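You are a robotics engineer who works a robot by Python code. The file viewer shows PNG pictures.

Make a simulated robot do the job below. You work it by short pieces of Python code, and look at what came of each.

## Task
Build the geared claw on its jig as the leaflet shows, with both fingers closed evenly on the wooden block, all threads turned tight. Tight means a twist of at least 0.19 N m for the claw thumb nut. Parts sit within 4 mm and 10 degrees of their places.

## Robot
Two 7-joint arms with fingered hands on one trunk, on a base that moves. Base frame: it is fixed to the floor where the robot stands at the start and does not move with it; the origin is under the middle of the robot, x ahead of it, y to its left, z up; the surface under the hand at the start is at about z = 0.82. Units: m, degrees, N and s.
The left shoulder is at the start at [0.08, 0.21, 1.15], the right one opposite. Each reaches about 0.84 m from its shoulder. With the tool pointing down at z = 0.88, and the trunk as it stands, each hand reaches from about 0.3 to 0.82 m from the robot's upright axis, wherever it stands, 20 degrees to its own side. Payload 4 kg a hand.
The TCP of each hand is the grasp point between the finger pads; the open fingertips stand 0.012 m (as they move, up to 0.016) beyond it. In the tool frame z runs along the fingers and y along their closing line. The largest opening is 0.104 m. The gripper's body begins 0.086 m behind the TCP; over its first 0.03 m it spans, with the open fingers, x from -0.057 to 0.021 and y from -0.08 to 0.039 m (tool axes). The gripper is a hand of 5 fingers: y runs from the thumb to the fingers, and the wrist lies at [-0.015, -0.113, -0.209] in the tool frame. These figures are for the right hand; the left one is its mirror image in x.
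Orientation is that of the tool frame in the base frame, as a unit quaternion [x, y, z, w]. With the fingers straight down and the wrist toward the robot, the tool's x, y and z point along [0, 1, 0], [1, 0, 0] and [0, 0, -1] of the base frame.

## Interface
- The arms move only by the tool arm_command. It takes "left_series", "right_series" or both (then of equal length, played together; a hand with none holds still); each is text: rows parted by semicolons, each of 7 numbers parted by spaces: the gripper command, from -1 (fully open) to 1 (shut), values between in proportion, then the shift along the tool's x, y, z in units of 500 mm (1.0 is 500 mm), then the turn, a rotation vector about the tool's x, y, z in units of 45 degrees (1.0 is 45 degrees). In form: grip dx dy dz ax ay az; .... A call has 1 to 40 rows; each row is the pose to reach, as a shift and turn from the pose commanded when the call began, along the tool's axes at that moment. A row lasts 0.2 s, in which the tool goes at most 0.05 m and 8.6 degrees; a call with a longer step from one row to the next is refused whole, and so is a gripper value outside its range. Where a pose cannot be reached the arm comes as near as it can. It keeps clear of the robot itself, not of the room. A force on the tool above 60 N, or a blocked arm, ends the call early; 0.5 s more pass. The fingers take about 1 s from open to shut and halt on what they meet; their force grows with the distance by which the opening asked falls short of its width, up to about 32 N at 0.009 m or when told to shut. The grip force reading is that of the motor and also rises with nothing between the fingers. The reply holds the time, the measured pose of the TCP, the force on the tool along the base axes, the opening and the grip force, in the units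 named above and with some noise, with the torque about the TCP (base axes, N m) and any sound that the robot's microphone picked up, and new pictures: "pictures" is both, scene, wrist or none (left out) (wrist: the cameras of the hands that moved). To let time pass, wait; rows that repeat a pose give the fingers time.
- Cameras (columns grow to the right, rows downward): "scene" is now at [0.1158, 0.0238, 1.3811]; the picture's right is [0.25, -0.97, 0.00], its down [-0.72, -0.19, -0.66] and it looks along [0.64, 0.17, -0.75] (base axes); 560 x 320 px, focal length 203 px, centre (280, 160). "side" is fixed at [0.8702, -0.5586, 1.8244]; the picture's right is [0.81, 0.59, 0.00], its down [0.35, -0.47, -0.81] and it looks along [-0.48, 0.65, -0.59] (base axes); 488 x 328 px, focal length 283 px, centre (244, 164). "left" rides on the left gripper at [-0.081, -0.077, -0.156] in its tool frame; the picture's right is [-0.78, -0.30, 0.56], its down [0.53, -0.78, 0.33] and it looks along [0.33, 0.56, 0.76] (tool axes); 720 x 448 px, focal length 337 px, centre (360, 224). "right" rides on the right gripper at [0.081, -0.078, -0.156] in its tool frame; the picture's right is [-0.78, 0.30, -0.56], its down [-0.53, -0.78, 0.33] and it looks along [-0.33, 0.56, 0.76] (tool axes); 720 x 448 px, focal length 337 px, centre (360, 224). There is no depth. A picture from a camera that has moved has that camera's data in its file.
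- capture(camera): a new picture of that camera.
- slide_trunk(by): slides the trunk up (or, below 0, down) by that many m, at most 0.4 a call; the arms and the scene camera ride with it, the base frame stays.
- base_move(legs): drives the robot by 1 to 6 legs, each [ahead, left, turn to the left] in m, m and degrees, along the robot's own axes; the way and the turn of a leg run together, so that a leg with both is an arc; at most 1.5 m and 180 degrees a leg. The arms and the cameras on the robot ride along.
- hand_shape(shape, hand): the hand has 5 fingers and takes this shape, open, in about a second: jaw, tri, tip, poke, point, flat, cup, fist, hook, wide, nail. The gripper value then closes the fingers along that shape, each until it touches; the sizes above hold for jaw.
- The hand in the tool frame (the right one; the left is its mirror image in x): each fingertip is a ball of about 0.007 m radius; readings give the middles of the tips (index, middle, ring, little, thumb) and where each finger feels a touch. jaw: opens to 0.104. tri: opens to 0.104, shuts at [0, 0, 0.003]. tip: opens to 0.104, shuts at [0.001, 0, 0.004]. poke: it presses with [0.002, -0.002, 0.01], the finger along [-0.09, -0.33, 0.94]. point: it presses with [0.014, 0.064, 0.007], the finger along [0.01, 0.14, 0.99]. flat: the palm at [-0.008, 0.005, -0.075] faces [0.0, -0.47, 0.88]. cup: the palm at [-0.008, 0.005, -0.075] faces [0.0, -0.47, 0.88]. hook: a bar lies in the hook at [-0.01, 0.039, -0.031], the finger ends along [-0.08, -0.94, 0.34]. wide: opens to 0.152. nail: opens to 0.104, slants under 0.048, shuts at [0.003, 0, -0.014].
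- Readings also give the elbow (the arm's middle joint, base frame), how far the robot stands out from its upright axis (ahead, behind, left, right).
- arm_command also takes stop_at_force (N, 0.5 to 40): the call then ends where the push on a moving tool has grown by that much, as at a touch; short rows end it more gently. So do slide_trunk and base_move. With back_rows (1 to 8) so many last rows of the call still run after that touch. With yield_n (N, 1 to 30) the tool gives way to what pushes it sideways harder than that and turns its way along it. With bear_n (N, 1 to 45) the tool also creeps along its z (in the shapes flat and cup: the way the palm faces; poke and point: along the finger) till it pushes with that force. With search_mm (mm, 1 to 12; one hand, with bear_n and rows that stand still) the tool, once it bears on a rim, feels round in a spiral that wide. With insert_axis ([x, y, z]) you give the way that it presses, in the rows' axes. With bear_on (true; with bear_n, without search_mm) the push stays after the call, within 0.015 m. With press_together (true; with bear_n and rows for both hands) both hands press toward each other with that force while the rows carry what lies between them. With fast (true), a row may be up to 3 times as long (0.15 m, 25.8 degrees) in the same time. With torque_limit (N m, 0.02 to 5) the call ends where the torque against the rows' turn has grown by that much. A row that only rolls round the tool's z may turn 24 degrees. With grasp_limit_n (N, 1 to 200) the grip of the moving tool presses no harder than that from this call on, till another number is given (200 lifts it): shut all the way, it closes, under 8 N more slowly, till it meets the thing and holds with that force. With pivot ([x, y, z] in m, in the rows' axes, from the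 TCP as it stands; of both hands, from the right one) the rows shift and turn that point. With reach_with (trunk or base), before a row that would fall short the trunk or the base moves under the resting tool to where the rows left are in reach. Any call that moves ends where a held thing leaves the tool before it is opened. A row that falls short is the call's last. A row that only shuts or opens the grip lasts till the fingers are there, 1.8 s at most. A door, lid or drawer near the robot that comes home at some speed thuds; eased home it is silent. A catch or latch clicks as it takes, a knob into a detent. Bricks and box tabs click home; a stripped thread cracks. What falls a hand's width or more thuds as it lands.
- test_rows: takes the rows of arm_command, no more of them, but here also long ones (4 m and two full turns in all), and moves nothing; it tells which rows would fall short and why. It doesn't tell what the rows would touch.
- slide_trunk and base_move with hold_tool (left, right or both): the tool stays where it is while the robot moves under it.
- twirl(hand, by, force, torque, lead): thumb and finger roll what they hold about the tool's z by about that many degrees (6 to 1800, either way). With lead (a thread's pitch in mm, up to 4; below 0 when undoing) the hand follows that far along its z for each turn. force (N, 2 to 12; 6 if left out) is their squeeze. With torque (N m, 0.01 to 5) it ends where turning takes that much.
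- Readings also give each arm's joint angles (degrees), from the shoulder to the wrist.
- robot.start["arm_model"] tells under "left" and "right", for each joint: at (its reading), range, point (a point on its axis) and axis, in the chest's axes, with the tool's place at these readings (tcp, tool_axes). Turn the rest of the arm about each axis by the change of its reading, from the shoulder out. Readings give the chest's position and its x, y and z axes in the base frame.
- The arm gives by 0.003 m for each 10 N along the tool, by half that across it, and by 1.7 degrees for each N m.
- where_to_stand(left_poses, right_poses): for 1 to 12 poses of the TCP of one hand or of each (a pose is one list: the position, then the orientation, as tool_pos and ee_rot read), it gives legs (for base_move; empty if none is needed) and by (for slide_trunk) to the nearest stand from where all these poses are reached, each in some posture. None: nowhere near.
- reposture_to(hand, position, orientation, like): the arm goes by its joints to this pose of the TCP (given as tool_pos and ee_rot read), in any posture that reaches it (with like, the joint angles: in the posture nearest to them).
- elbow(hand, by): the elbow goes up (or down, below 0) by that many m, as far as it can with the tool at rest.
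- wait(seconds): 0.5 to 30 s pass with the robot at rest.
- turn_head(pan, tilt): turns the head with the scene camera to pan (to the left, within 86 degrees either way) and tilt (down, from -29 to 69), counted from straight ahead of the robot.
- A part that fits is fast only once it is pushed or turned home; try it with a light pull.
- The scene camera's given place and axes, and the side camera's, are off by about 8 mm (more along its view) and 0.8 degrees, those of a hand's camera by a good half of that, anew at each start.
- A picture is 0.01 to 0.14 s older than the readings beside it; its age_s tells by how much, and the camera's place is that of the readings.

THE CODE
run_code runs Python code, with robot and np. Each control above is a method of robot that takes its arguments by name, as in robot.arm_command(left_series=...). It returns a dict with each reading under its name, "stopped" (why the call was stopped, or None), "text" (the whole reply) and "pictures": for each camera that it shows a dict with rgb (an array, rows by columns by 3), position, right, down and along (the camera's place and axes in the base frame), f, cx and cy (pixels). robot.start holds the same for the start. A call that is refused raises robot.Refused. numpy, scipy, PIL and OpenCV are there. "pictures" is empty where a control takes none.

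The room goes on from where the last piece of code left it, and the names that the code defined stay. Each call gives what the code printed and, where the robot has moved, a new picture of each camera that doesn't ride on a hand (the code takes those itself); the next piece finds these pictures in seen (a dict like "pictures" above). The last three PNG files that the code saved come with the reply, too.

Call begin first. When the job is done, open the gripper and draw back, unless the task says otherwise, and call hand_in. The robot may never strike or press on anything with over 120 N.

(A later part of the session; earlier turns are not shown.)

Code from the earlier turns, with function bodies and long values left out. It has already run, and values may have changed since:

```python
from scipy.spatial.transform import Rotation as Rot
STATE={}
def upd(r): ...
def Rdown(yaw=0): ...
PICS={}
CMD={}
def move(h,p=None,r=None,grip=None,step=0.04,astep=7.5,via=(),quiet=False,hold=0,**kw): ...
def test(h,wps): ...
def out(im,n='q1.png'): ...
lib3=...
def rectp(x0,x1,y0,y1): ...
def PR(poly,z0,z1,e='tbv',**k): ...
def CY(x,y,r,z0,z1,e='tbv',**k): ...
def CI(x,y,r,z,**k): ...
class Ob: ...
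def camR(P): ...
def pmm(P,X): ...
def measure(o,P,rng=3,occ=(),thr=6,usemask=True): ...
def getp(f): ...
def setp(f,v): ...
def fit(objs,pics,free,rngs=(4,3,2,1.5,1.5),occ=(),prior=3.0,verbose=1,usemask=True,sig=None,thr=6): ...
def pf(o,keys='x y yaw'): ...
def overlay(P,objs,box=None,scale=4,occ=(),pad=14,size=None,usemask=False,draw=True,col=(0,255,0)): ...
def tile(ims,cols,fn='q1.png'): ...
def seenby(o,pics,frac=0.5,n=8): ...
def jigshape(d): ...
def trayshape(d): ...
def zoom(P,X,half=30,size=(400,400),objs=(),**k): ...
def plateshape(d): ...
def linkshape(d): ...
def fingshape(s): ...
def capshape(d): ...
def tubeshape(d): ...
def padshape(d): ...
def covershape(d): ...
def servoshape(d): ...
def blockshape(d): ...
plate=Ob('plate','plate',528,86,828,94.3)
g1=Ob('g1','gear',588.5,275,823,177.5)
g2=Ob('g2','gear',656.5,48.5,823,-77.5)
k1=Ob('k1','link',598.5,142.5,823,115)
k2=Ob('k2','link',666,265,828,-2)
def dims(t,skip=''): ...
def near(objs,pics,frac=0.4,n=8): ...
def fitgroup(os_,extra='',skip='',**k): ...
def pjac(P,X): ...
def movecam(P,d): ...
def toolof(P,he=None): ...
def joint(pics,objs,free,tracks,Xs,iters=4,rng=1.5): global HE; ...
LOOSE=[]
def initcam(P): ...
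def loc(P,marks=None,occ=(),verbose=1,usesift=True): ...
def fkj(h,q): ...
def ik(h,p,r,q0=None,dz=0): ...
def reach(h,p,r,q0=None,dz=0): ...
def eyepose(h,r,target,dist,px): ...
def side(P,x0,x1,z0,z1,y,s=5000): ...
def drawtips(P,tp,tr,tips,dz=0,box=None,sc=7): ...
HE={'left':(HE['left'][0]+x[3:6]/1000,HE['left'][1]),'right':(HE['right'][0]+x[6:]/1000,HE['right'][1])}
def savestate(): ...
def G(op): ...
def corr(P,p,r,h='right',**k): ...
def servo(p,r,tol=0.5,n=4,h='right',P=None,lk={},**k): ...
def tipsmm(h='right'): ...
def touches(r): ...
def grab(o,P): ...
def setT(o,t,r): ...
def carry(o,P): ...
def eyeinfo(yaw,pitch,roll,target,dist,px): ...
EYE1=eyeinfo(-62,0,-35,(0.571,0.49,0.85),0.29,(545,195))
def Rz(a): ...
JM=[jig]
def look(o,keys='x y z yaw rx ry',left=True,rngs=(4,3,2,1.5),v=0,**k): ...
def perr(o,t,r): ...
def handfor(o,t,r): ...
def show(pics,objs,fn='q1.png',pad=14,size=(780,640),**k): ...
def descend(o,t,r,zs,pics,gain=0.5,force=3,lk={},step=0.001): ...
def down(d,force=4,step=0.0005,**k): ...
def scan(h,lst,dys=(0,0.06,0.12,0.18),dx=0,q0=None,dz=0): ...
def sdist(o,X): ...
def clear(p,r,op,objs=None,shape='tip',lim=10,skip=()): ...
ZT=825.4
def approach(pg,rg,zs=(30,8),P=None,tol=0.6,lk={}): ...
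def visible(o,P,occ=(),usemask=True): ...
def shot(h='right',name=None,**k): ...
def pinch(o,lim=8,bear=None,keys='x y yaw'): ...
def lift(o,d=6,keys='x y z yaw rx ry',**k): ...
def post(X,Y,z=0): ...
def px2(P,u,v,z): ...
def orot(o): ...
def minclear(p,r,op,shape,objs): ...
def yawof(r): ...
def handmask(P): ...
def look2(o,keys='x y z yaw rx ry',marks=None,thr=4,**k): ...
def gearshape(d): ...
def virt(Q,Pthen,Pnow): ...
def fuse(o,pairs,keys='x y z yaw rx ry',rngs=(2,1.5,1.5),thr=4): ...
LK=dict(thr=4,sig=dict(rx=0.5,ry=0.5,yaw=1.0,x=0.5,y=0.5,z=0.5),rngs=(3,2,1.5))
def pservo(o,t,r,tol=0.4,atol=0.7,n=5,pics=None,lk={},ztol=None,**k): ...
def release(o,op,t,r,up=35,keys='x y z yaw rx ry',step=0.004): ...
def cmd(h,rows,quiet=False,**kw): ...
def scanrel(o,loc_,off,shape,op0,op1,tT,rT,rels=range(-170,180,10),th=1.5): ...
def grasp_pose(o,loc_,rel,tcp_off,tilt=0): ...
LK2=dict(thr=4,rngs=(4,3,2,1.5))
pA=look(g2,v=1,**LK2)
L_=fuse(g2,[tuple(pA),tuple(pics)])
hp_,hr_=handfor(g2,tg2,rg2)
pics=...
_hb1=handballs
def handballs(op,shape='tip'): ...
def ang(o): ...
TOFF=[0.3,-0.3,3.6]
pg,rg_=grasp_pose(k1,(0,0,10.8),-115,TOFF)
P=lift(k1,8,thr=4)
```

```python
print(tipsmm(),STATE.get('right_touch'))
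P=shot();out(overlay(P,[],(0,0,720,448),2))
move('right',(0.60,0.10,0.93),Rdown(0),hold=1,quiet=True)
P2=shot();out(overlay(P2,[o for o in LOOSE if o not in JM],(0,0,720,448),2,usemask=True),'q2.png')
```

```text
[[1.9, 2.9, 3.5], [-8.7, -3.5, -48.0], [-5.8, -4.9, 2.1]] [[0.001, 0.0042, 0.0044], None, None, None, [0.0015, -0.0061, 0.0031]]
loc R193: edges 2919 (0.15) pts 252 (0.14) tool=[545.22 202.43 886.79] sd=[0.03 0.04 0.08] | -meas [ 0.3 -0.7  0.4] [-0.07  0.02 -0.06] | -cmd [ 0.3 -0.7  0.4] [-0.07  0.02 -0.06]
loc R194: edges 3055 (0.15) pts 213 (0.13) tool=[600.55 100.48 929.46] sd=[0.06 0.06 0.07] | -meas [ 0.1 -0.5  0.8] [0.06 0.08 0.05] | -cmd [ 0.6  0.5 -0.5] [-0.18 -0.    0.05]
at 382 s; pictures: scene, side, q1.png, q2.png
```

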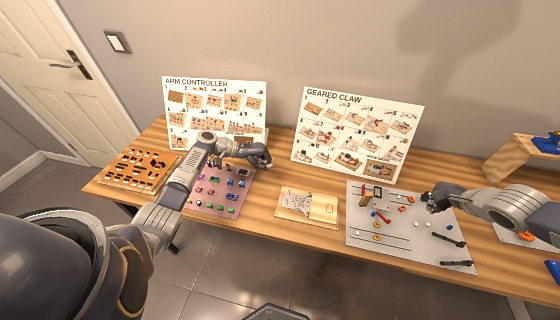

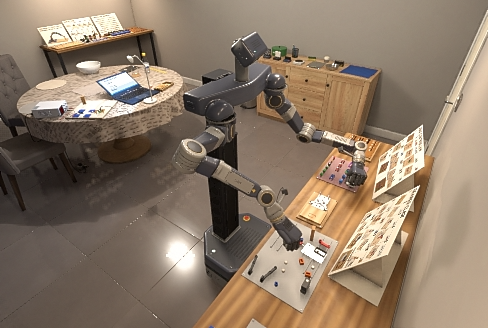

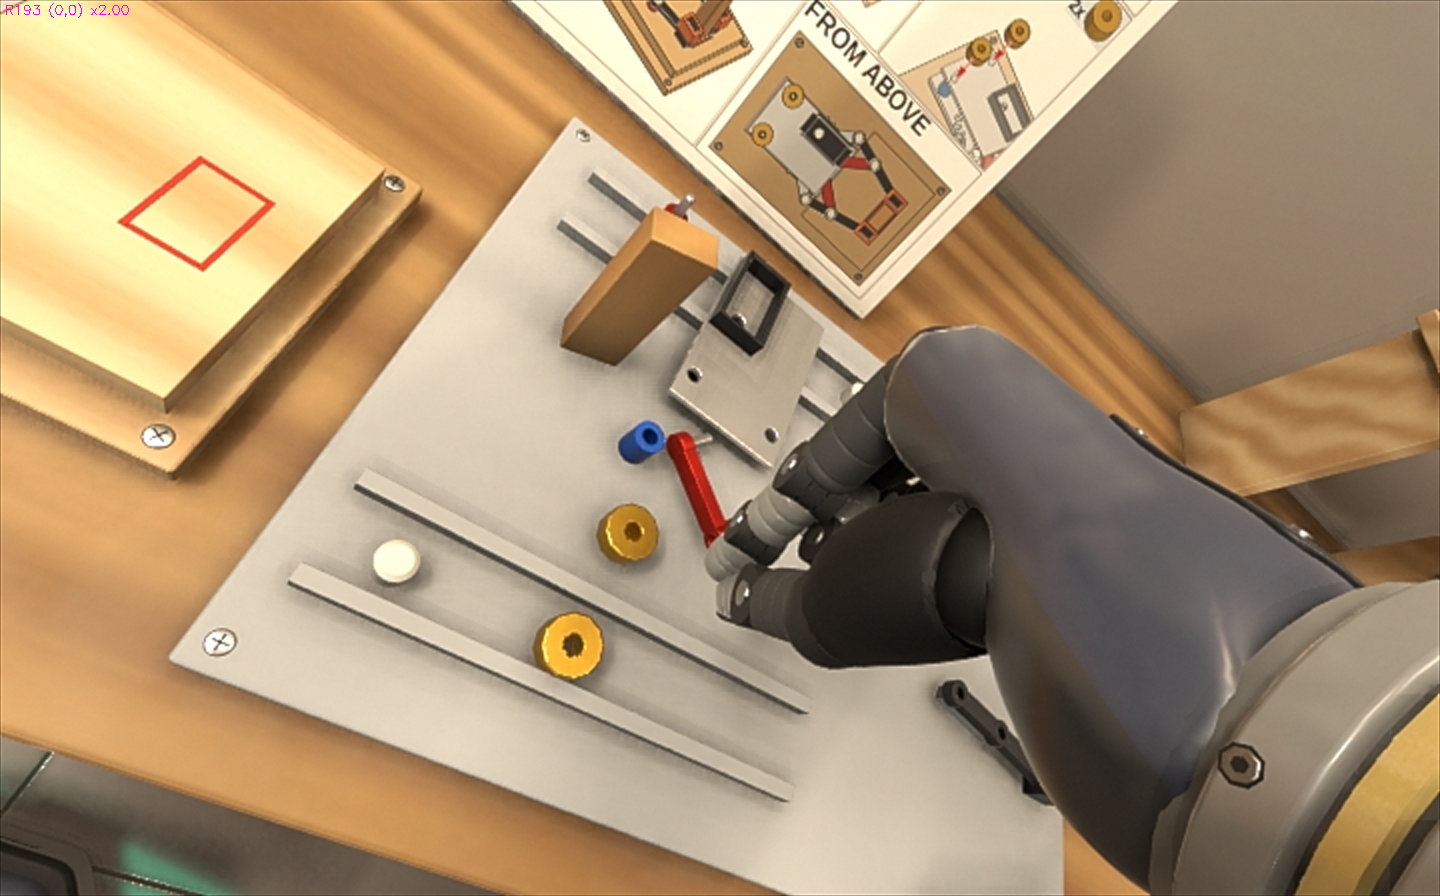

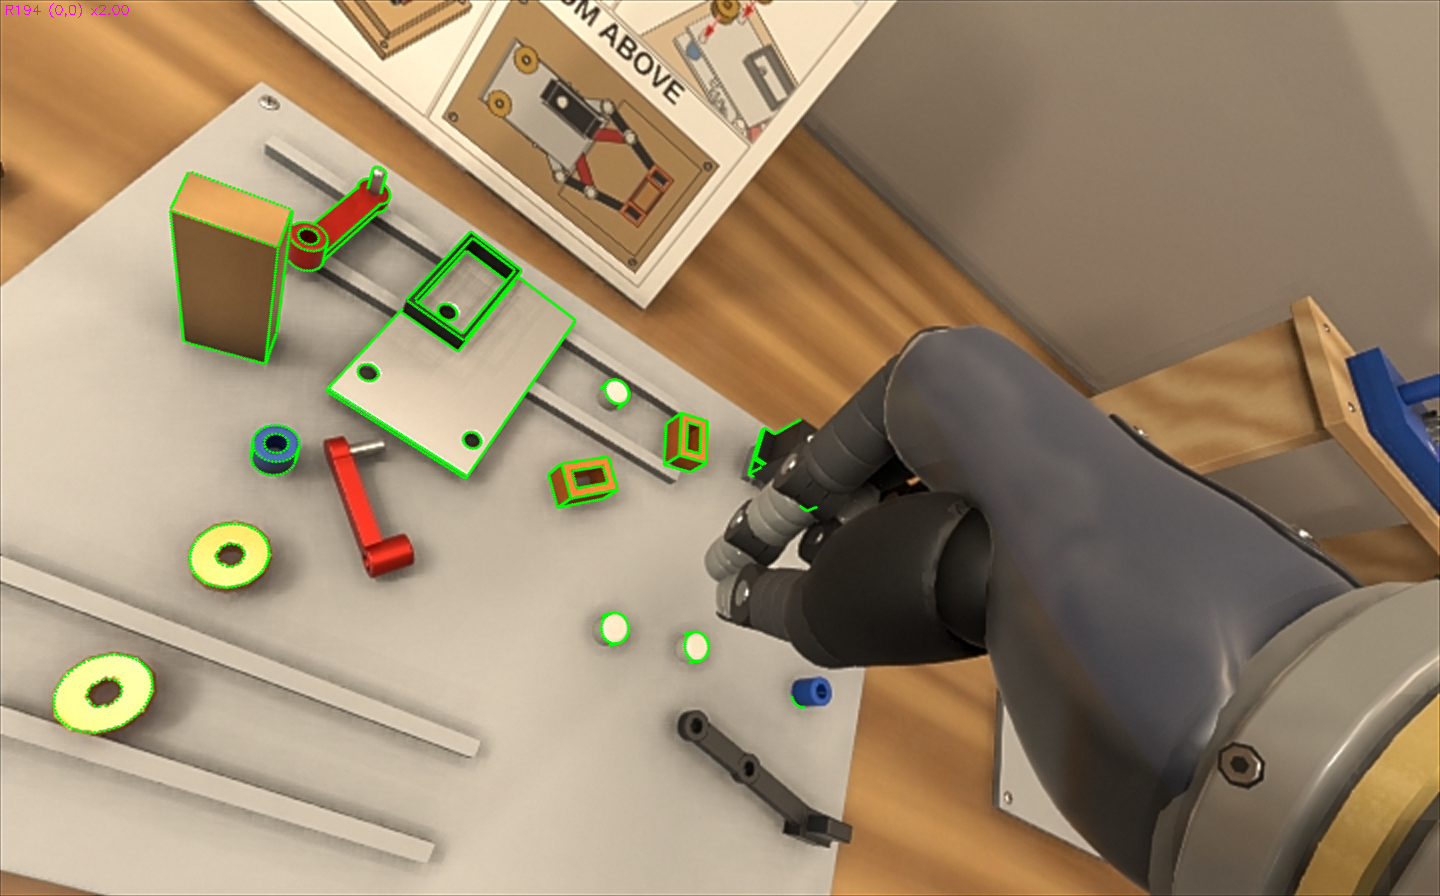

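```python
hb=px2(P2,370/2,561/2,ZT+6);pb=px2(P2,331/2,456/2,ZT+6);ht=px2(P2,408/2,548/2,ZT+6);print(hb,pb,ht)
ex=(pb-hb)/np.linalg.norm(pb-hb);ez=np.array([ex[1],-ex[0],0]);print(ez,(ht-hb))
setT(k1,hb,Rot.from_matrix(np.array([ex,np.cross(ez,ex),ez]).T))
move('right',(0.62,0.16,0.925),Rdown(45),grip=G(16),hold=1,quiet=True)
P3=shot()
def linkshape(d):
    t=d['t'];return [CY(0,0,d['hr'],0,d['hh']),CI(0,0,d['ir'],d['hh']),PR(rectp(3,d['L'],-d['w'],d['w']),0,t,'tb',skip=(1,3),flush=True),CY(d['L'],0,d['er'],0,t,'tb',flush=True),CY(d['L'],0,d['pr'],t,d['ph'],'bvT')]
fit([k1],[P2,P3],pf(k1,'x y z yaw rx ry'),rngs=(6,4,3,2,1.5));print(k1.T())
show([P2,P3],[k1],pad=30)
```

```text
[579.7952 185.2011 831.4   ] [605.7469 215.3945 831.4   ] [589.645  176.8914 831.4   ]
[ 0.7584 -0.6518  0.    ] [ 9.8498 -8.3097  0.    ]
loc R195: edges 3659 (0.15) pts 780 (0.16) tool=[620.53 157.92 924.89] sd=[0.03 0.03 0.05] | -meas [-0.1  1.5 -0.2] [ 0.08 -0.04 -0.04] | -cmd [ 0.5 -2.1 -0.1] [ 0.13  0.07 -0.07]
n=503 med=0.35 | k1.x=579.48(0.37) k1.y=184.92(0.10) k1.z=832.09(1.21) k1.yaw=54.00(1.54) k1.rx=50.91(0.28) k1.ry=57.40(0.35)
(array([579.4786, 184.9195, 832.087 ]), array([[ 0.6437, -0.2355,  0.7281],
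       [ 0.7594,  0.0791, -0.6458],
       [ 0.0945,  0.9687,  0.2297]]))
at 387 s; pictures: scene, side, q1.png
```

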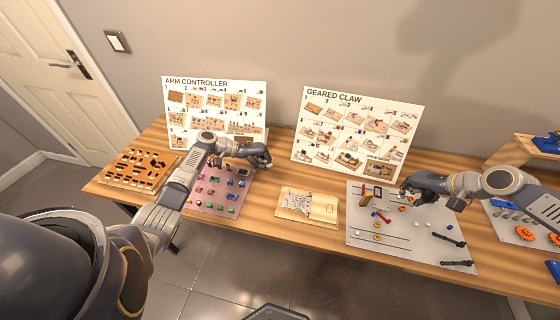

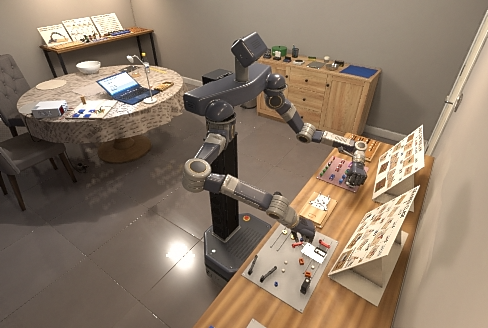

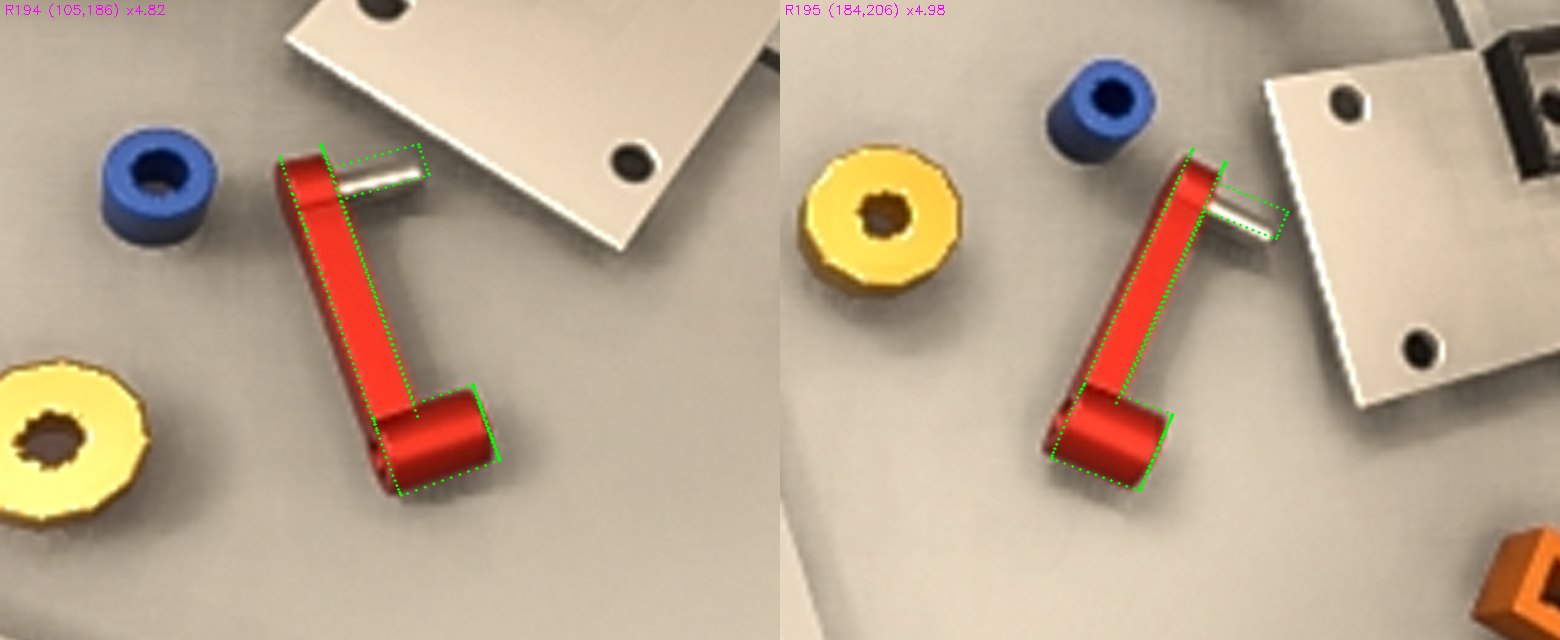

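```python
hb2=px2(P3,241.2,291.3,ZT+6);pb2=px2(P3,263.9,241.7,ZT+6);print(hb2,pb2)
hb=(hb+hb2)/2;pb=(pb+pb2)/2;ex=(pb-hb)/np.linalg.norm(pb-hb);ez=np.array([ex[1],-ex[0],0]);setT(k1,hb,Rot.from_matrix(np.array([ex,np.cross(ez,ex),ez]).T))
yw=np.degrees(np.arctan2(ez[1],ez[0]));rg_=Rdown(yw);pg=k1.w(20,0,2.7);pg[2]=ZT+13.5;print(yw)
clear(pg,rg_,14)
move('right',(pg[0]/1000-0.01,pg[1]/1000-0.01,0.925),rg_,grip=G(15),hold=1);print(STATE['right_joint angles'])
P=approach(pg,rg_,(30,8,0.3),None,lk=dict(occ=[k1]));print(tipsmm())
out(overlay(P,[k1],size=(800,600),pad=40,usemask=True))
```

```text
[578.5701 184.6506 831.4   ] [606.9684 217.2699 831.4   ]
-40.868671163704185
clear [594.3 198.3 838.9] op 14 | tray:inail 0.7, k1:index 4.6, n1:thumb 4.6, cover:index 6.4
R t=389 p=[0.5879 0.1869 0.9262] yaw=-41.1 z=[ 0.006  0.001 -1.   ] F=[0.4, 0.1, 0.2] T=[-0.04, 0.03, 0.01] op=0.0144 gf=0.1
[47.8, 85.7, -108.4, 103.9, 43.6, -81.6, 107.2]
servo 2 err [-0.41 -0.55  0.57] [-0.04 -0.24  0.22] F [-0.5, -0.3, -0.1]
servo 1 err [ 0.07 -0.47 -0.06] [-0.06 -0.22  0.18] F [-0.9, 0.7, -0.1]
servo 2 err [-0.54 -0.21  0.48] [-0.01 -0.03 -0.16] F [-0.3, 0.1, 0.2]
[[1.2, 15.4, 4.3], [-9.4, -3.4, -46.4], [-0.3, -15.8, 3.3]]
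at 398 s; pictures: scene, side, q1.png
```

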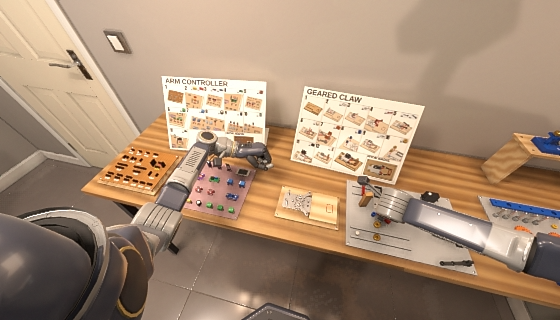

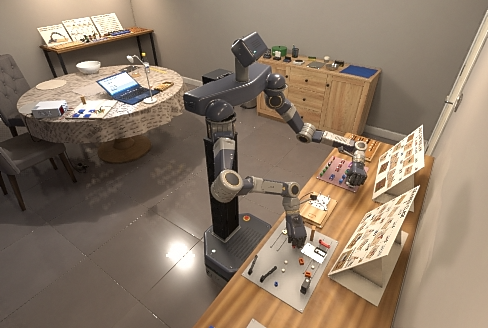

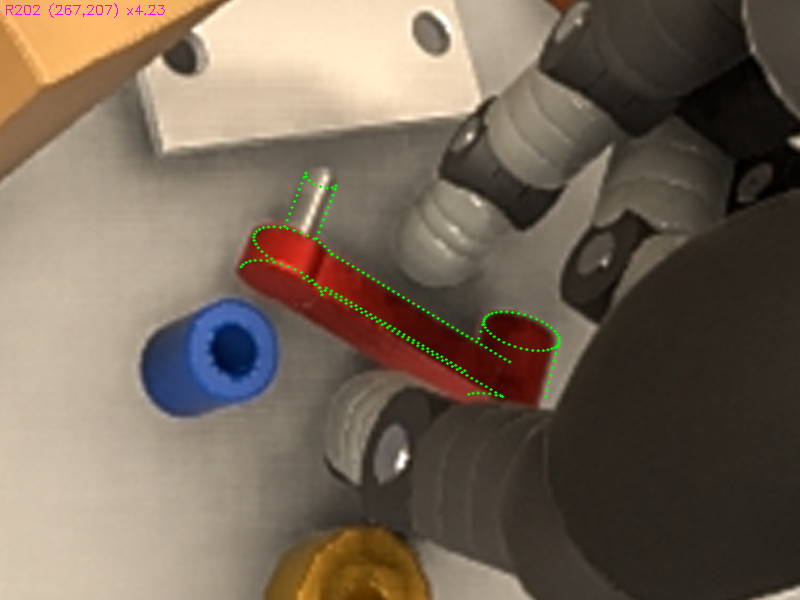

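```python
r=move('right',grip=1,hold=2,grasp_limit_n=3.5);print(tipsmm(),touches(r));P=shot(occ=[k1],verbose=0);grab(k1,P)
cp,cr=CMD['right']
r=move('right',cp+[-0.018,-0.06,0.0025],via=[(cp+[0,0,0.0025],None),(cp+[-0.018,-0.022,0.0025],None)],step=0.004,hold=1);print(touches(r))
r=down(4,1.2)
P=shot(occ=[k1]);carry(k1,P)
move('right',grip=G(16),hold=2,quiet=True)
P=shot(occ=[k1]);out(overlay(P,[k1],size=(800,600),pad=40,usemask=True));print(k1.T())
```

```text
R t=399 p=[0.5946 0.1973 0.8396] yaw=-41.0 z=[ 0.001  0.003 -1.   ] F=[0.3, -0.9, -0.5] T=[0.0, 0.03, -0.01] op=0.0022 gf=4.2
[[1.0, 6.6, 2.9], [-9.1, -3.2, -53.5], [-0.5, -10.0, 2.8]] ['right_touch: [[0.0014, 0.0026, 0.0041], -, -, -, [0.0006, -0.0037, 0.0028]]']
in hand [-19.59  -2.2    8.16] x-axis angle -0.16 tilt [ 0.16 57.3 ]
R t=403 p=[0.5756 0.1372 0.8427] yaw=-41.0 z=[ 0.001  0.003 -1.   ] F=[-0.7, 0.2, -0.4] T=[0.0, 0.04, 0.01] op=0.0022 gf=3.8
['right_touch: [[0.0012, 0.0021, 0.004], -, -, -, [0.0002, -0.0032, 0.0031]]']
R t=406 p=[0.5769 0.1384 0.8382] yaw=-41.0 z=[ 0.001  0.003 -1.   ] F=[0.3, -1.4, 1.4] T=[0.03, 0.0, 0.01] op=0.0022 gf=3.4 STOP: stopped in row 8 (right hand): the force on the tool changed by as much as was asked; the commanded pose now lies on the row's line, as far along as the tool got
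loc R204: edges 2931 (0.21) pts 0 (0.00) tool=[575.67 139.16 838.72] sd=[0.02 0.02 0.04] | -meas [-1.2  0.8  0.5] [-0.14  0.07 -0.07] | -cmd [-1.2  0.8  0.5] [-0.14  0.07 -0.07]
loc R205: edges 2927 (0.20) pts 0 (0.00) tool=[575.51 139.09 838.94] sd=[0.02 0.02 0.04] | -meas [-1.3  0.8  0.5] [-0.14  0.07 -0.07] | -cmd [-1.4  0.7  0.7] [-0.14  0.07 -0.07]
(array([561.1461, 125.8292, 830.5522]), array([[ 0.6544,  0.0006,  0.7561],
       [ 0.7561, -0.0001, -0.6544],
       [-0.0003,  1.    , -0.0005]]))
at 407 s; pictures: scene, side, q1.png
```

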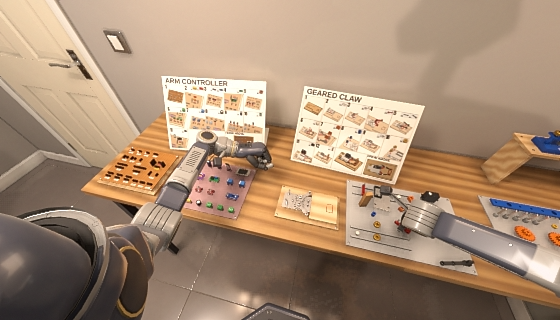

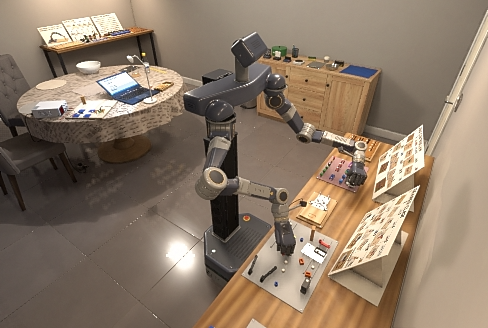

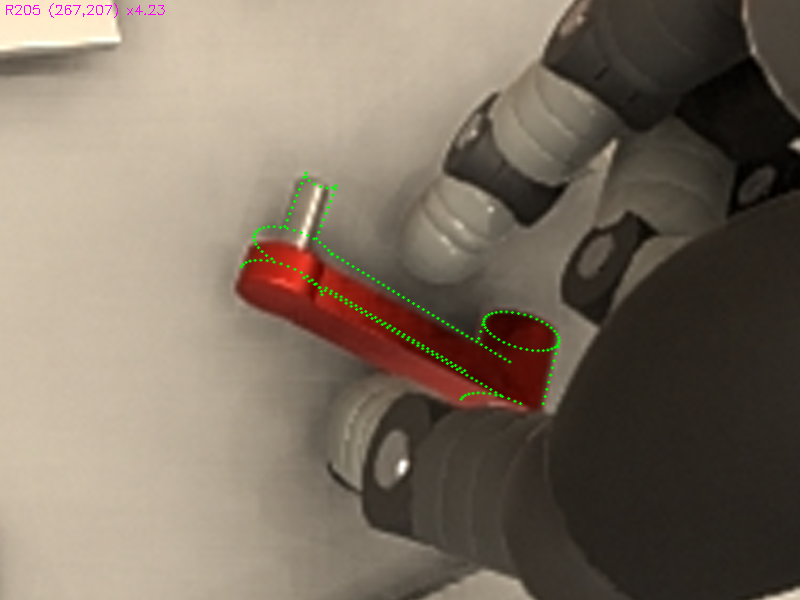

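```python
hb=px2(P,267+490/4.23,207+425/4.23,ZT+6);pb=px2(P,267+272/4.23,207+293/4.23,ZT+6);print(hb,pb,k1.w(40,0,0))
hb=np.r_[k1.w(0,0,0)[:2],ZT+6];ex=(pb-hb)/np.linalg.norm(pb-hb);ez=np.array([ex[1],-ex[0],0]);setT(k1,hb,Rot.from_matrix(np.array([ex,np.cross(ez,ex),ez]).T))
move('right',CMD['right'][0]+[0,0,0.03],step=0.006,quiet=True)
yw=np.degrees(np.arctan2(ex[1],ex[0]));rg_=Rdown(yw);pg=k1.w(22.5,0,17);pg[2]=ZT+14.6;clear(pg,rg_,1)
move('right',pg/1000+[0,0,0.03],rg_,grip=G(3),hold=2);print(tipsmm())
P=approach(pg,rg_,(12,0),None,lk=dict(occ=[k1]));im1=overlay(P,[k1],size=(780,600),pad=40,usemask=True)
cp,cr=CMD['right'];d=-ez/1000
r=move('right',cp+d*13+[0,0,0.003],via=[(cp+d*4,None),(cp+d*8+[0,0,0.0018],None)],step=0.001,hold=2)
P=shot(occ=[k1],verbose=0);tile([im1,overlay(P,[k1],size=(780,600),pad=40,draw=False)],2)
```

```text
[559.8116 128.4834 831.4   ] [586.1566 158.0975 831.4   ] [587.3229 156.0744 830.5419]
clear [588.4 133.2 840. ] op 1 | tray:inail 1.8, k1:inail -0.1
R t=414 p=[0.588  0.1328 0.872 ] yaw=52.3 z=[-0.001 -0.002 -1.   ] F=[0.5, 0.8, 0.3] T=[0.0, 0.02, -0.03] op=0.0030 gf=0.1
[[2.1, 7.8, 3.8], [-9.0, -3.9, -46.8], [0.3, -10.5, 2.6]]
servo 2 err [0.56 0.44 0.39] [-0.05 -0.04  0.02] F [0.8, -0.4, 0.7]
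servo 2 err [-0.99  0.93 -0.61] [0.46 0.14 0.03] F [0.3, -0.2, 0.0]
R t=422 p=[0.5777 0.1419 0.8432] yaw=52.2 z=[-0.002  0.007 -1.   ] F=[0.4, -0.3, -0.3] T=[-0.02, 0.02, 0.0] op=0.0030 gf=0.0
at 422 s; pictures: scene, side, q1.png
```

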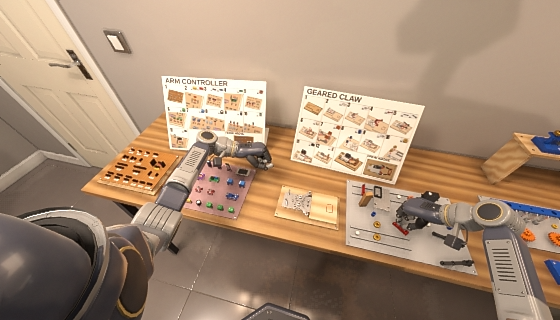

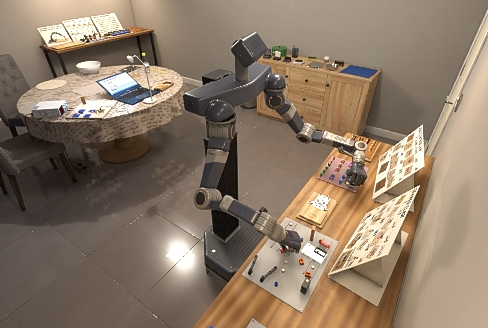

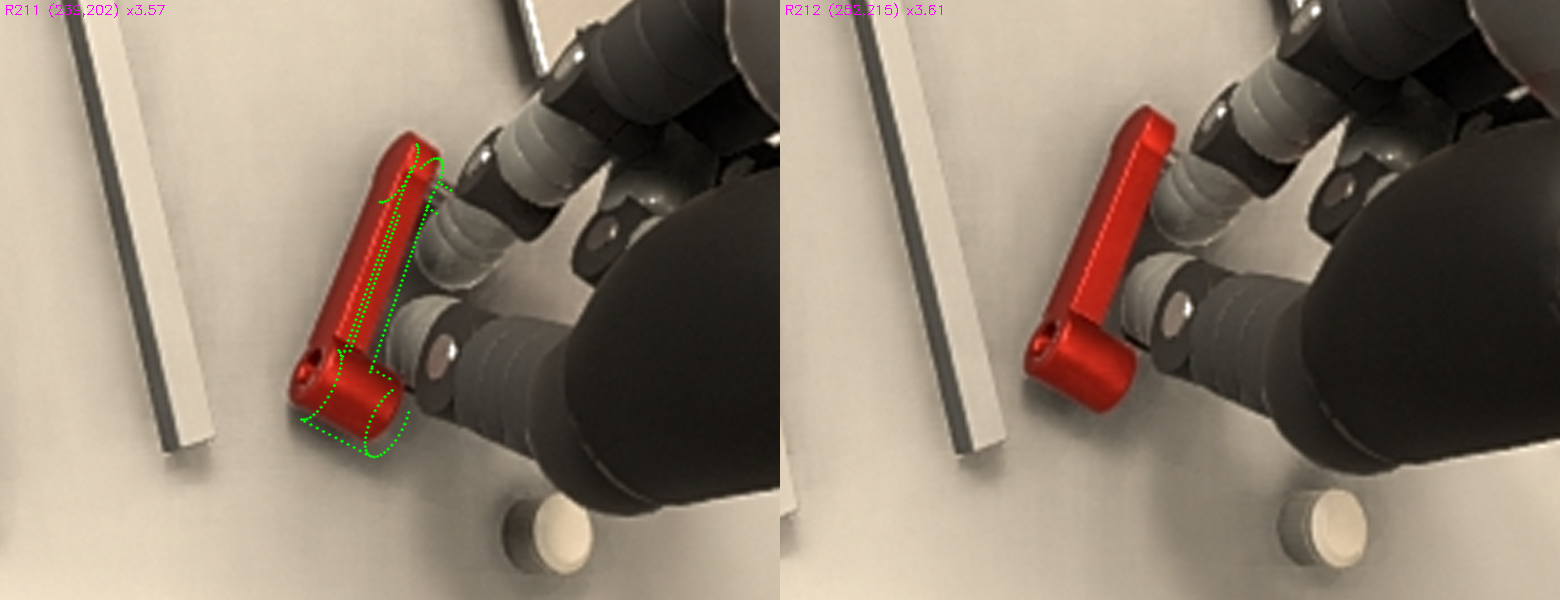

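```python
src=lib3[lib3.index("    def edges(s,cam):"):lib3.index("    def occl(s,X,cam")]
src=src.replace("np.r_[b,h['z1']],True)","np.r_[b,h['z1']],c[2]>h['z1'] or fr[j])").replace("np.r_[b,h['z0']],fr[j])","np.r_[b,h['z0']],fr[j] or c[2]<h['z0'])")
src=src.replace("circ((i,0),h['c'],h['r'],h['z1'],0)","circ((i,0),h['c'],h['r'],h['z1'],0 if c[2]>h['z1'] else 1)").replace("circ((i,1),h['c'],h['r'],h['z0'],1)","circ((i,1),h['c'],h['r'],h['z0'],0 if c[2]<h['z0'] else 1)")
src=src.replace("h['z'],h.get('face',0))","h['z'],h.get('face',0) if c[2]>h['z'] else 2)").replace("else np.ones(n,bool))","else np.full(n,face==0))")
import textwrap
exec(textwrap.dedent(src));Ob.edges=edges
move('right',CMD['right'][0]+[0.004,-0.003,0.035],step=0.005,via=[(CMD['right'][0]+[0.004,-0.003,0.002],None)],quiet=True)
move('right',(0.60,0.11,0.89),Rdown(40),grip=G(62),hold=1,quiet=True);P=shot(occ=[k1])
move('right',(0.585,0.09,0.89),Rdown(-20),hold=1,quiet=True);P2=shot(occ=[k1])
t,Rm=k1.T();setT(k1,t-ez*8+ex*2,Rot.from_matrix(Rm))
fit([k1],[P,P2],pf(k1,'x y z yaw rx ry'),rngs=(8,6,4,3,2,1.5),sig=dict(z=0.5));print(k1.T())
show([P,P2],[k1],pad=30)
```

```text
loc R213: edges 3223 (0.17) pts 602 (0.18) tool=[598.52 108.21 891.07] sd=[0.03 0.04 0.06] | -meas [-0.5  0.5  0.5] [ 0.09 -0.06  0.02] | -cmd [-1.5 -1.8  1.1] [-0.02  0.24  0.22]
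loc R214: edges 3021 (0.17) pts 43 (0.32) tool=[583.74  89.09 891.54] sd=[0.05 0.04 0.06] | -meas [0.2 1.  0.1] [ 0.03 -0.08  0.01] | -cmd [-1.3 -0.9  1.5] [ 0.1  -0.18 -0.03]
n=385 med=0.38 | k1.x=554.90(0.11) k1.y=132.97(0.10) k1.z=831.90(0.31) k1.yaw=55.56(1.24) k1.rx=76.86(1.00) k1.ry=100.73(0.92)
(array([554.8996, 132.9718, 831.9045]), array([[ 0.6299,  0.4437,  0.6374],
       [ 0.7756, -0.4024, -0.4864],
       [ 0.0407,  0.8007, -0.5976]]))
at 427 s; pictures: scene, side, q1.png
```

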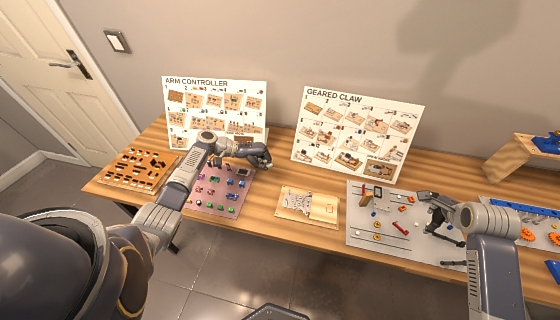

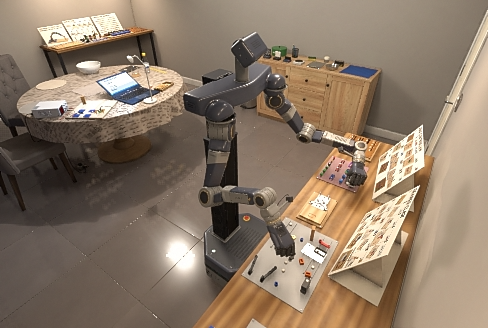

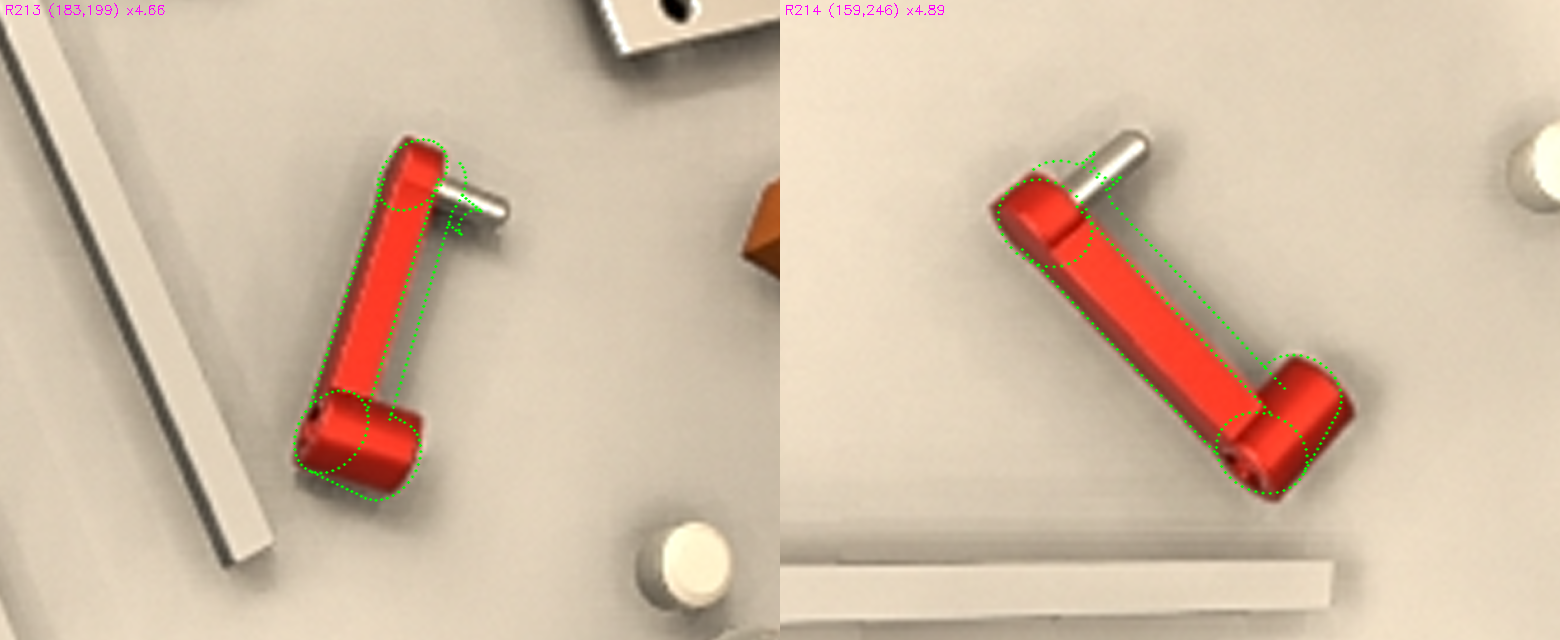

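```python
def T_(s,P=None):
    v=s.v;r=Rot.from_rotvec(np.radians([v['rx'],v['ry'],0]))*Rot.from_euler('z',v['yaw'],degrees=True)
    if v.get('roll'): r=r*Rot.from_euler('x',v['roll'],degrees=True)
    return np.array([v['x'],v['y'],v['z']]),r.as_matrix()
Ob.T=T_
hb=(px2(P,183+313/4.66,199+425/4.66,ZT+6)+px2(P2,159+463/4.89,246+467/4.89,ZT+6))/2;pb=(px2(P,183+396/4.66,199+168/4.66,ZT+6)+px2(P2,159+242/4.89,246+232/4.89,ZT+6))/2;print(hb,pb)
k1.v.update(x=hb[0],y=hb[1],z=ZT+6,rx=0,ry=0,roll=90,yaw=np.degrees(np.arctan2(*(pb-hb)[[1,0]])))
fit([k1],[P,P2],pf(k1,'x y z yaw'),rngs=(3,2,1.5),sig=dict(z=0.5));print(k1.T());show([P,P2],[k1],pad=30)
yw=k1.v['yaw']
for roll in(-30,0,45,55):
    r_=Rdown(yw)*Rot.from_euler('y',-roll,degrees=True);c=k1.w(20,0,2.8);c[2]=ZT+9.6;p_=c-r_.apply([0,0,3.6]);print(roll,np.round(r_.apply([0,0,-1]),2),'cam',np.round(p_+r_.apply(HE['right'][0]*1000)),reach('right',p_/1000,r_));clear(p_,r_,60,lim=8)
```

```text
[553.3104 134.6549 831.4   ] [579.3057 165.8692 831.4   ]
n=517 med=0.32 | k1.x=552.89(0.07) k1.y=134.77(0.07) k1.z=831.60(0.22) k1.yaw=50.55(0.11)
(array([552.8908, 134.7745, 831.5988]), array([[ 0.6354, -0.    ,  0.7722],
       [ 0.7722,  0.    , -0.6354],
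       [ 0.    ,  1.    ,  0.    ]]))
-30 [ 0.39 -0.32  0.87] cam [ 517.   81. 1022.] 30
clear [569.2 147.3 838.1] op 60 | tray:thumb -4.0, k1:index 4.9
0 [0. 0. 1.] cam [445. 141. 999.] 38
clear [567.8 148.4 838.6] op 60 | tray:thumb -4.0, k1:index 4.9
45 [-0.55  0.45  0.71] cam [376. 198. 887.] 43
clear [565.8 150.1 837.5] op 60 | tray:thumb -4.1, k1:index 4.9
55 [-0.63  0.52  0.57] cam [371. 202. 855.] 44
clear [565.5 150.3 837.1] op 60 | tray:thumb -4.1, k1:index 4.9
at 427 s; pictures: q1.png
```

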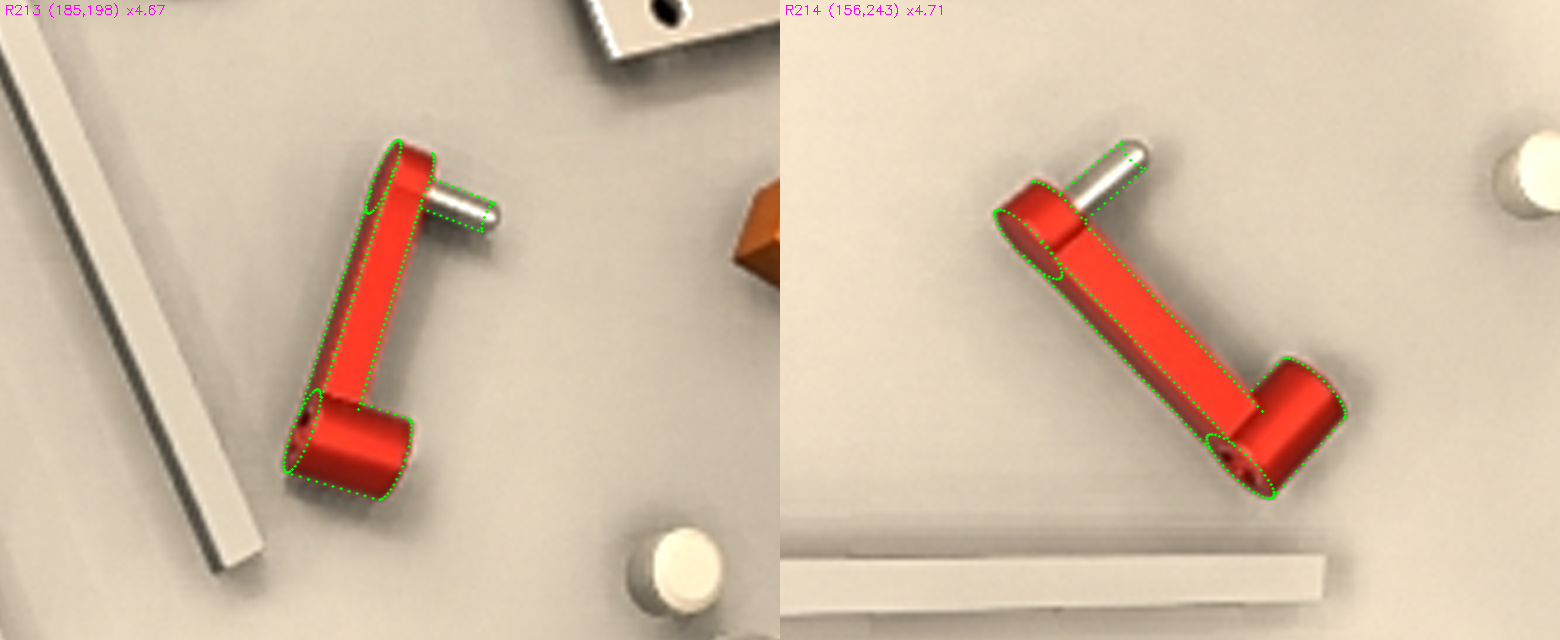

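```python
print('bench edge',px2(PICS['R193'],0,367,823),px2(PICS['R193'],240,447,823))
rg_=Rdown(k1.v['yaw']-90);pg=k1.w(21,0,2.7);pg[2]=ZT+13.5;clear(pg,rg_,14)
move('right',pg/1000+[0,0,0.045],rg_,grip=G(15),hold=1,quiet=True)
P=approach(pg,rg_,(10,0.3),None,lk=dict(occ=[k1]))
r=move('right',grip=1,hold=2,grasp_limit_n=3.5);print(tipsmm(),touches(r))
cp,cr=CMD['right'];p0=cp+[0,0,0.0025]
r=move('right',np.array([0.585,0.138,p0[2]]),Rz(20)*cr,via=[(p0,None)],step=0.004,astep=3,hold=1);print(touches(r))
r=down(4,1.2)
P=shot(occ=[k1],verbose=0)
move('right',grip=G(16),hold=2,quiet=True)
move('right',CMD['right'][0]+[0,0,0.04],step=0.006,quiet=True)
k1.v['yaw']+=20;c=k1.w(21,0,2.7);k1.v['x']+=P['vp'][0]*1000-c[0];k1.v['y']+=P['vp'][1]*1000-c[1]
move('right',(0.59,0.125,0.885),Rdown(40),grip=G(60),hold=1,quiet=True);P=shot(occ=[k1])
fit([k1],[P],pf(k1,'x y yaw'),rngs=(6,4,3,2,1.5));show([P],[k1],pad=30)
```

```text
bench edge [446.8147 331.8401 823.    ] [448.6033 213.6418 823.    ]
clear [568.3 149.3 838.9] op 14 | tray:inail 0.7, k1:index 4.6
servo 2 err [ 0.46 -0.19  0.16] [-0.25 -0.2   0.39] F [-0.4, 0.1, 0.8]
servo 2 err [ 0.    0.33 -0.27] [ 0.21 -0.05 -0.1 ] F [0.6, -0.1, 1.9]
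R t=436 p=[0.5677 0.1496 0.8384] yaw=-39.3 z=[-0.005  0.002 -1.   ] F=[0.5, -0.1, 0.5] T=[0.02, 0.01, 0.02] op=0.0040 gf=3.7
[[0.2, 8.8, 4.5], [-8.9, -2.9, -50.3], [0.5, -9.2, 2.9]] ['right_touch: [[0.001, 0.0046, 0.0036], -, -, -, [0.0001, -0.0033, 0.003]]']
R t=439 p=[0.5847 0.1389 0.8426] yaw=-19.4 z=[-0.002 -0.004 -1.   ] F=[0.1, -0.1, -0.3] T=[0.0, -0.02, -0.02] op=0.0040 gf=3.4
['right_touch: [[0.0013, 0.0028, 0.0038], -, -, -, [0.0003, -0.0025, 0.0035]]']
R t=441 p=[0.5842 0.1385 0.8394] yaw=-19.4 z=[-0.002 -0.004 -1.   ] F=[0.3, -0.5, -0.8] T=[-0.03, -0.02, 0.03] op=0.0043 gf=3.6 STOP: stopped in row 8 (right hand): the force on the tool changed by as much as was asked; the commanded pose now lies on the row's line, as far along as the tool got
loc R223: edges 3056 (0.16) pts 592 (0.17) tool=[591.34 123.28 883.96] sd=[0.03 0.04 0.06] | -meas [-0.1 -0.1  0.6] [0.04 0.08 0.06] | -cmd [ 1.3 -1.7 -1. ] [0.04 0.08 0.  ]
n=247 med=0.28 | k1.x=575.73(0.08) k1.y=118.80(0.10) k1.yaw=74.02(0.20)
at 446 s; pictures: scene, side, q1.png
```

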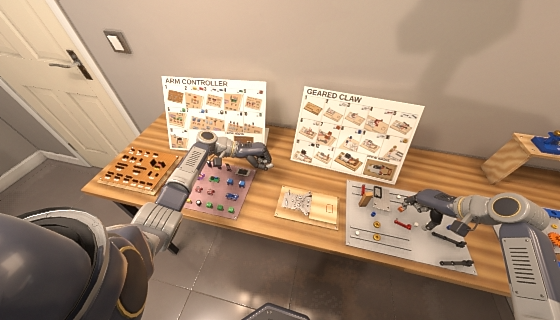

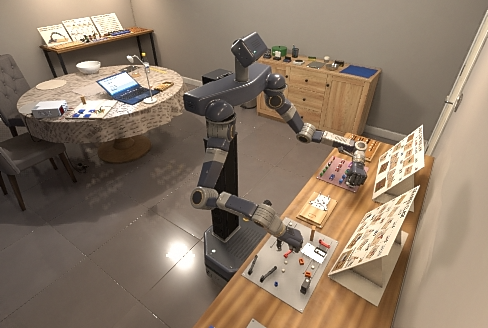

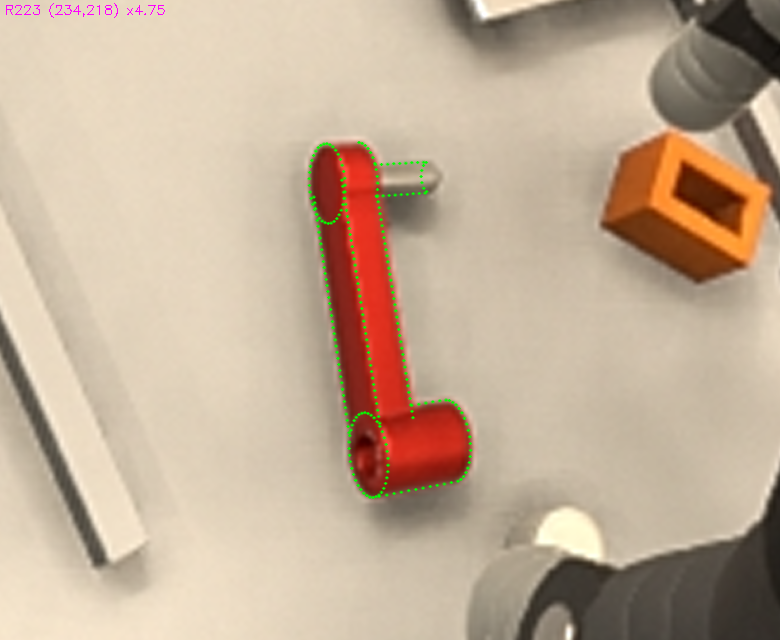

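```python
yw=k1.v['yaw'];cc=k1.w(20,0,2.8);cc[2]=ZT+9.4
def rollpose(roll,c):
    r_=Rdown(yw)*Rot.from_euler('y',-roll,degrees=True);return c-r_.apply([0,0,3.6]),r_
for roll in(-25,45): p_,r_=rollpose(roll,cc);clear(p_,r_,60,lim=8);print(np.round(p_+r_.apply(HE['right'][0]*1000)))
pg,rg_=rollpose(-25,cc)
print(test('right',[(pg/1000+[0,0,0.04],rg_),(pg/1000,rg_)]+[(rollpose(a,cc)[0]/1000,rollpose(a,cc)[1]) for a in(0,25,45)]))
move('right',pg/1000+[0,0,0.04],rg_,hold=1,quiet=True)
P=approach(pg,rg_,(12,3),None,lk=dict(occ=[k1]))
r=down(6,1.2);P=shot(occ=[k1]);print(P['vp']*1000-pg,tipsmm())
r=move('right',grip=1,hold=2,grasp_limit_n=3.5);print(tipsmm(),touches(r))
P=shot(occ=[k1],verbose=0);fit([k1],[P],pf(k1,'x y yaw'));show([P],[k1],pad=40,usemask=True)
```

```text
clear [585.4 136.8 838.1] op 60 | tray:inail -0.1, k1:index 4.9
[ 549.   60. 1022.]
clear [581.5 138.  837.3] op 60 | tray:tnail 0.6, k1:index 4.9
[388. 106. 887.]
every row is in reach
right fingertips at the last pose, as now bent (base frame): [[0.594, 0.172, 0.833], [0.554, 0.141, 0.875], [0.558, 0.136, 0.893], [0.562, 0.134, 0.905], [0.573, 0.099, 0.834]]
servo 2 err [ 0.09  0.1  -0.11] [0.14 0.01 0.08] F [-0.5, -0.1, -0.7]
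servo 2 err [-0.24  0.56 -0.38] [-0.17  0.02 -0.27] F [-0.4, 0.0, 0.4]
R t=456 p=[0.5843 0.1375 0.8385] yaw=73.8 z=[-0.406  0.113 -0.907] F=[0.7, -0.3, -0.7] T=[0.0, -0.03, -0.03] op=0.0600 gf=0.1 STOP: stopped in row 6 (right hand): the force on the tool changed by as much as was asked; the commanded pose now lies on the row's line, as far along as the tool got
loc R231: edges 2524 (0.17) pts 89 (0.45) tool=[585.29 137.21 838.63] sd=[0.04 0.06 0.08] | -meas [ 1.  -0.3  0.1] [ 0.12  0.01 -0.07] | -cmd [ 1.  -0.3  0.1] [ 0.12  0.01 -0.07]
[-0.0959  0.3695  0.5681] [[0.2, 37.0, 3.7], [-8.4, -4.0, -46.6], [0.3, -39.1, 3.0]]
R t=457 p=[0.5854 0.138  0.8386] yaw=73.8 z=[-0.406  0.113 -0.907] F=[0.6, 0.0, -0.3] T=[-0.02, -0.01, -0.03] op=0.0471 gf=4.0
[[-1.0, 29.5, 4.7], [-8.3, -3.6, -51.7], [0.1, -32.4, 3.3]] ['right_touch: [[0.0005, 0.025, 0.0053], -, -, -, [-0.0016, -0.0259, 0.0048]]']
n=230 med=0.61 | k1.x=575.28(0.08) k1.y=118.05(0.13) k1.yaw=73.86(0.19)
at 457 s; pictures: scene, side, q1.png
```

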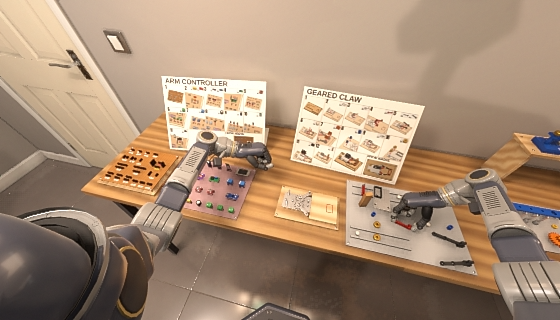

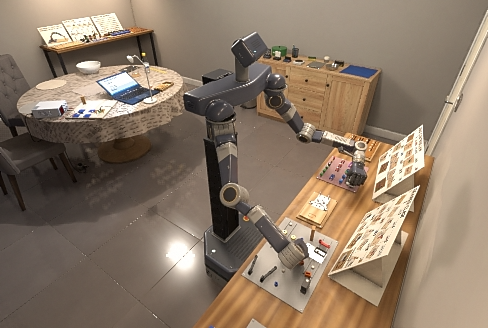

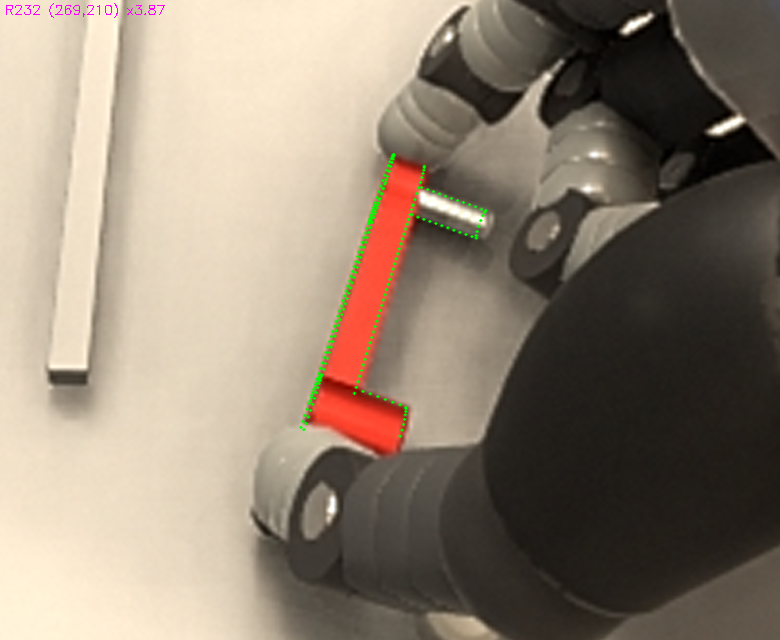

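```python
cp,cr=CMD['right'];c0=cp+cr.apply([0,0,0.0036])+[0,0,0.0015]
wps=[]
for a in np.arange(0,73,3):
    r_=cr*Rot.from_euler('y',-a,degrees=True);wps.append((c0-r_.apply([0,0,0.0036]),r_))
r=move('right',*wps[-1],via=wps[:-1],hold=1,stop_at_force=5);print(tipsmm(),touches(r))
P=shot(occ=[k1],usesift=False);out(overlay(P,[],(200,130,520,400),3))
```

```text
R t=462 p=[0.5805 0.1403 0.8392] yaw=74.1 z=[ 0.704 -0.203 -0.68 ] F=[-0.2, -0.1, 0.1] T=[-0.01, -0.01, -0.01] op=0.0462 gf=3.9
[[-0.2, 29.2, 4.0], [-7.8, -3.6, -52.7], [0.1, -32.4, 3.3]] ['right_touch: [[0.0, 0.024, 0.0047], -, -, -, [-0.0007, -0.0258, 0.0055]]']
loc R233: edges 2157 (0.27) pts 0 (0.00) tool=[579.59 139.57 839.39] sd=[0.1  0.09 0.04] | -meas [-0.9 -0.7  0.2] [ 0.12 -0.12  0.01] | -cmd [-0.7  0.9  0.2] [ 0.17 -0.21  0.3 ]
at 462 s; pictures: scene, side, q1.png
```

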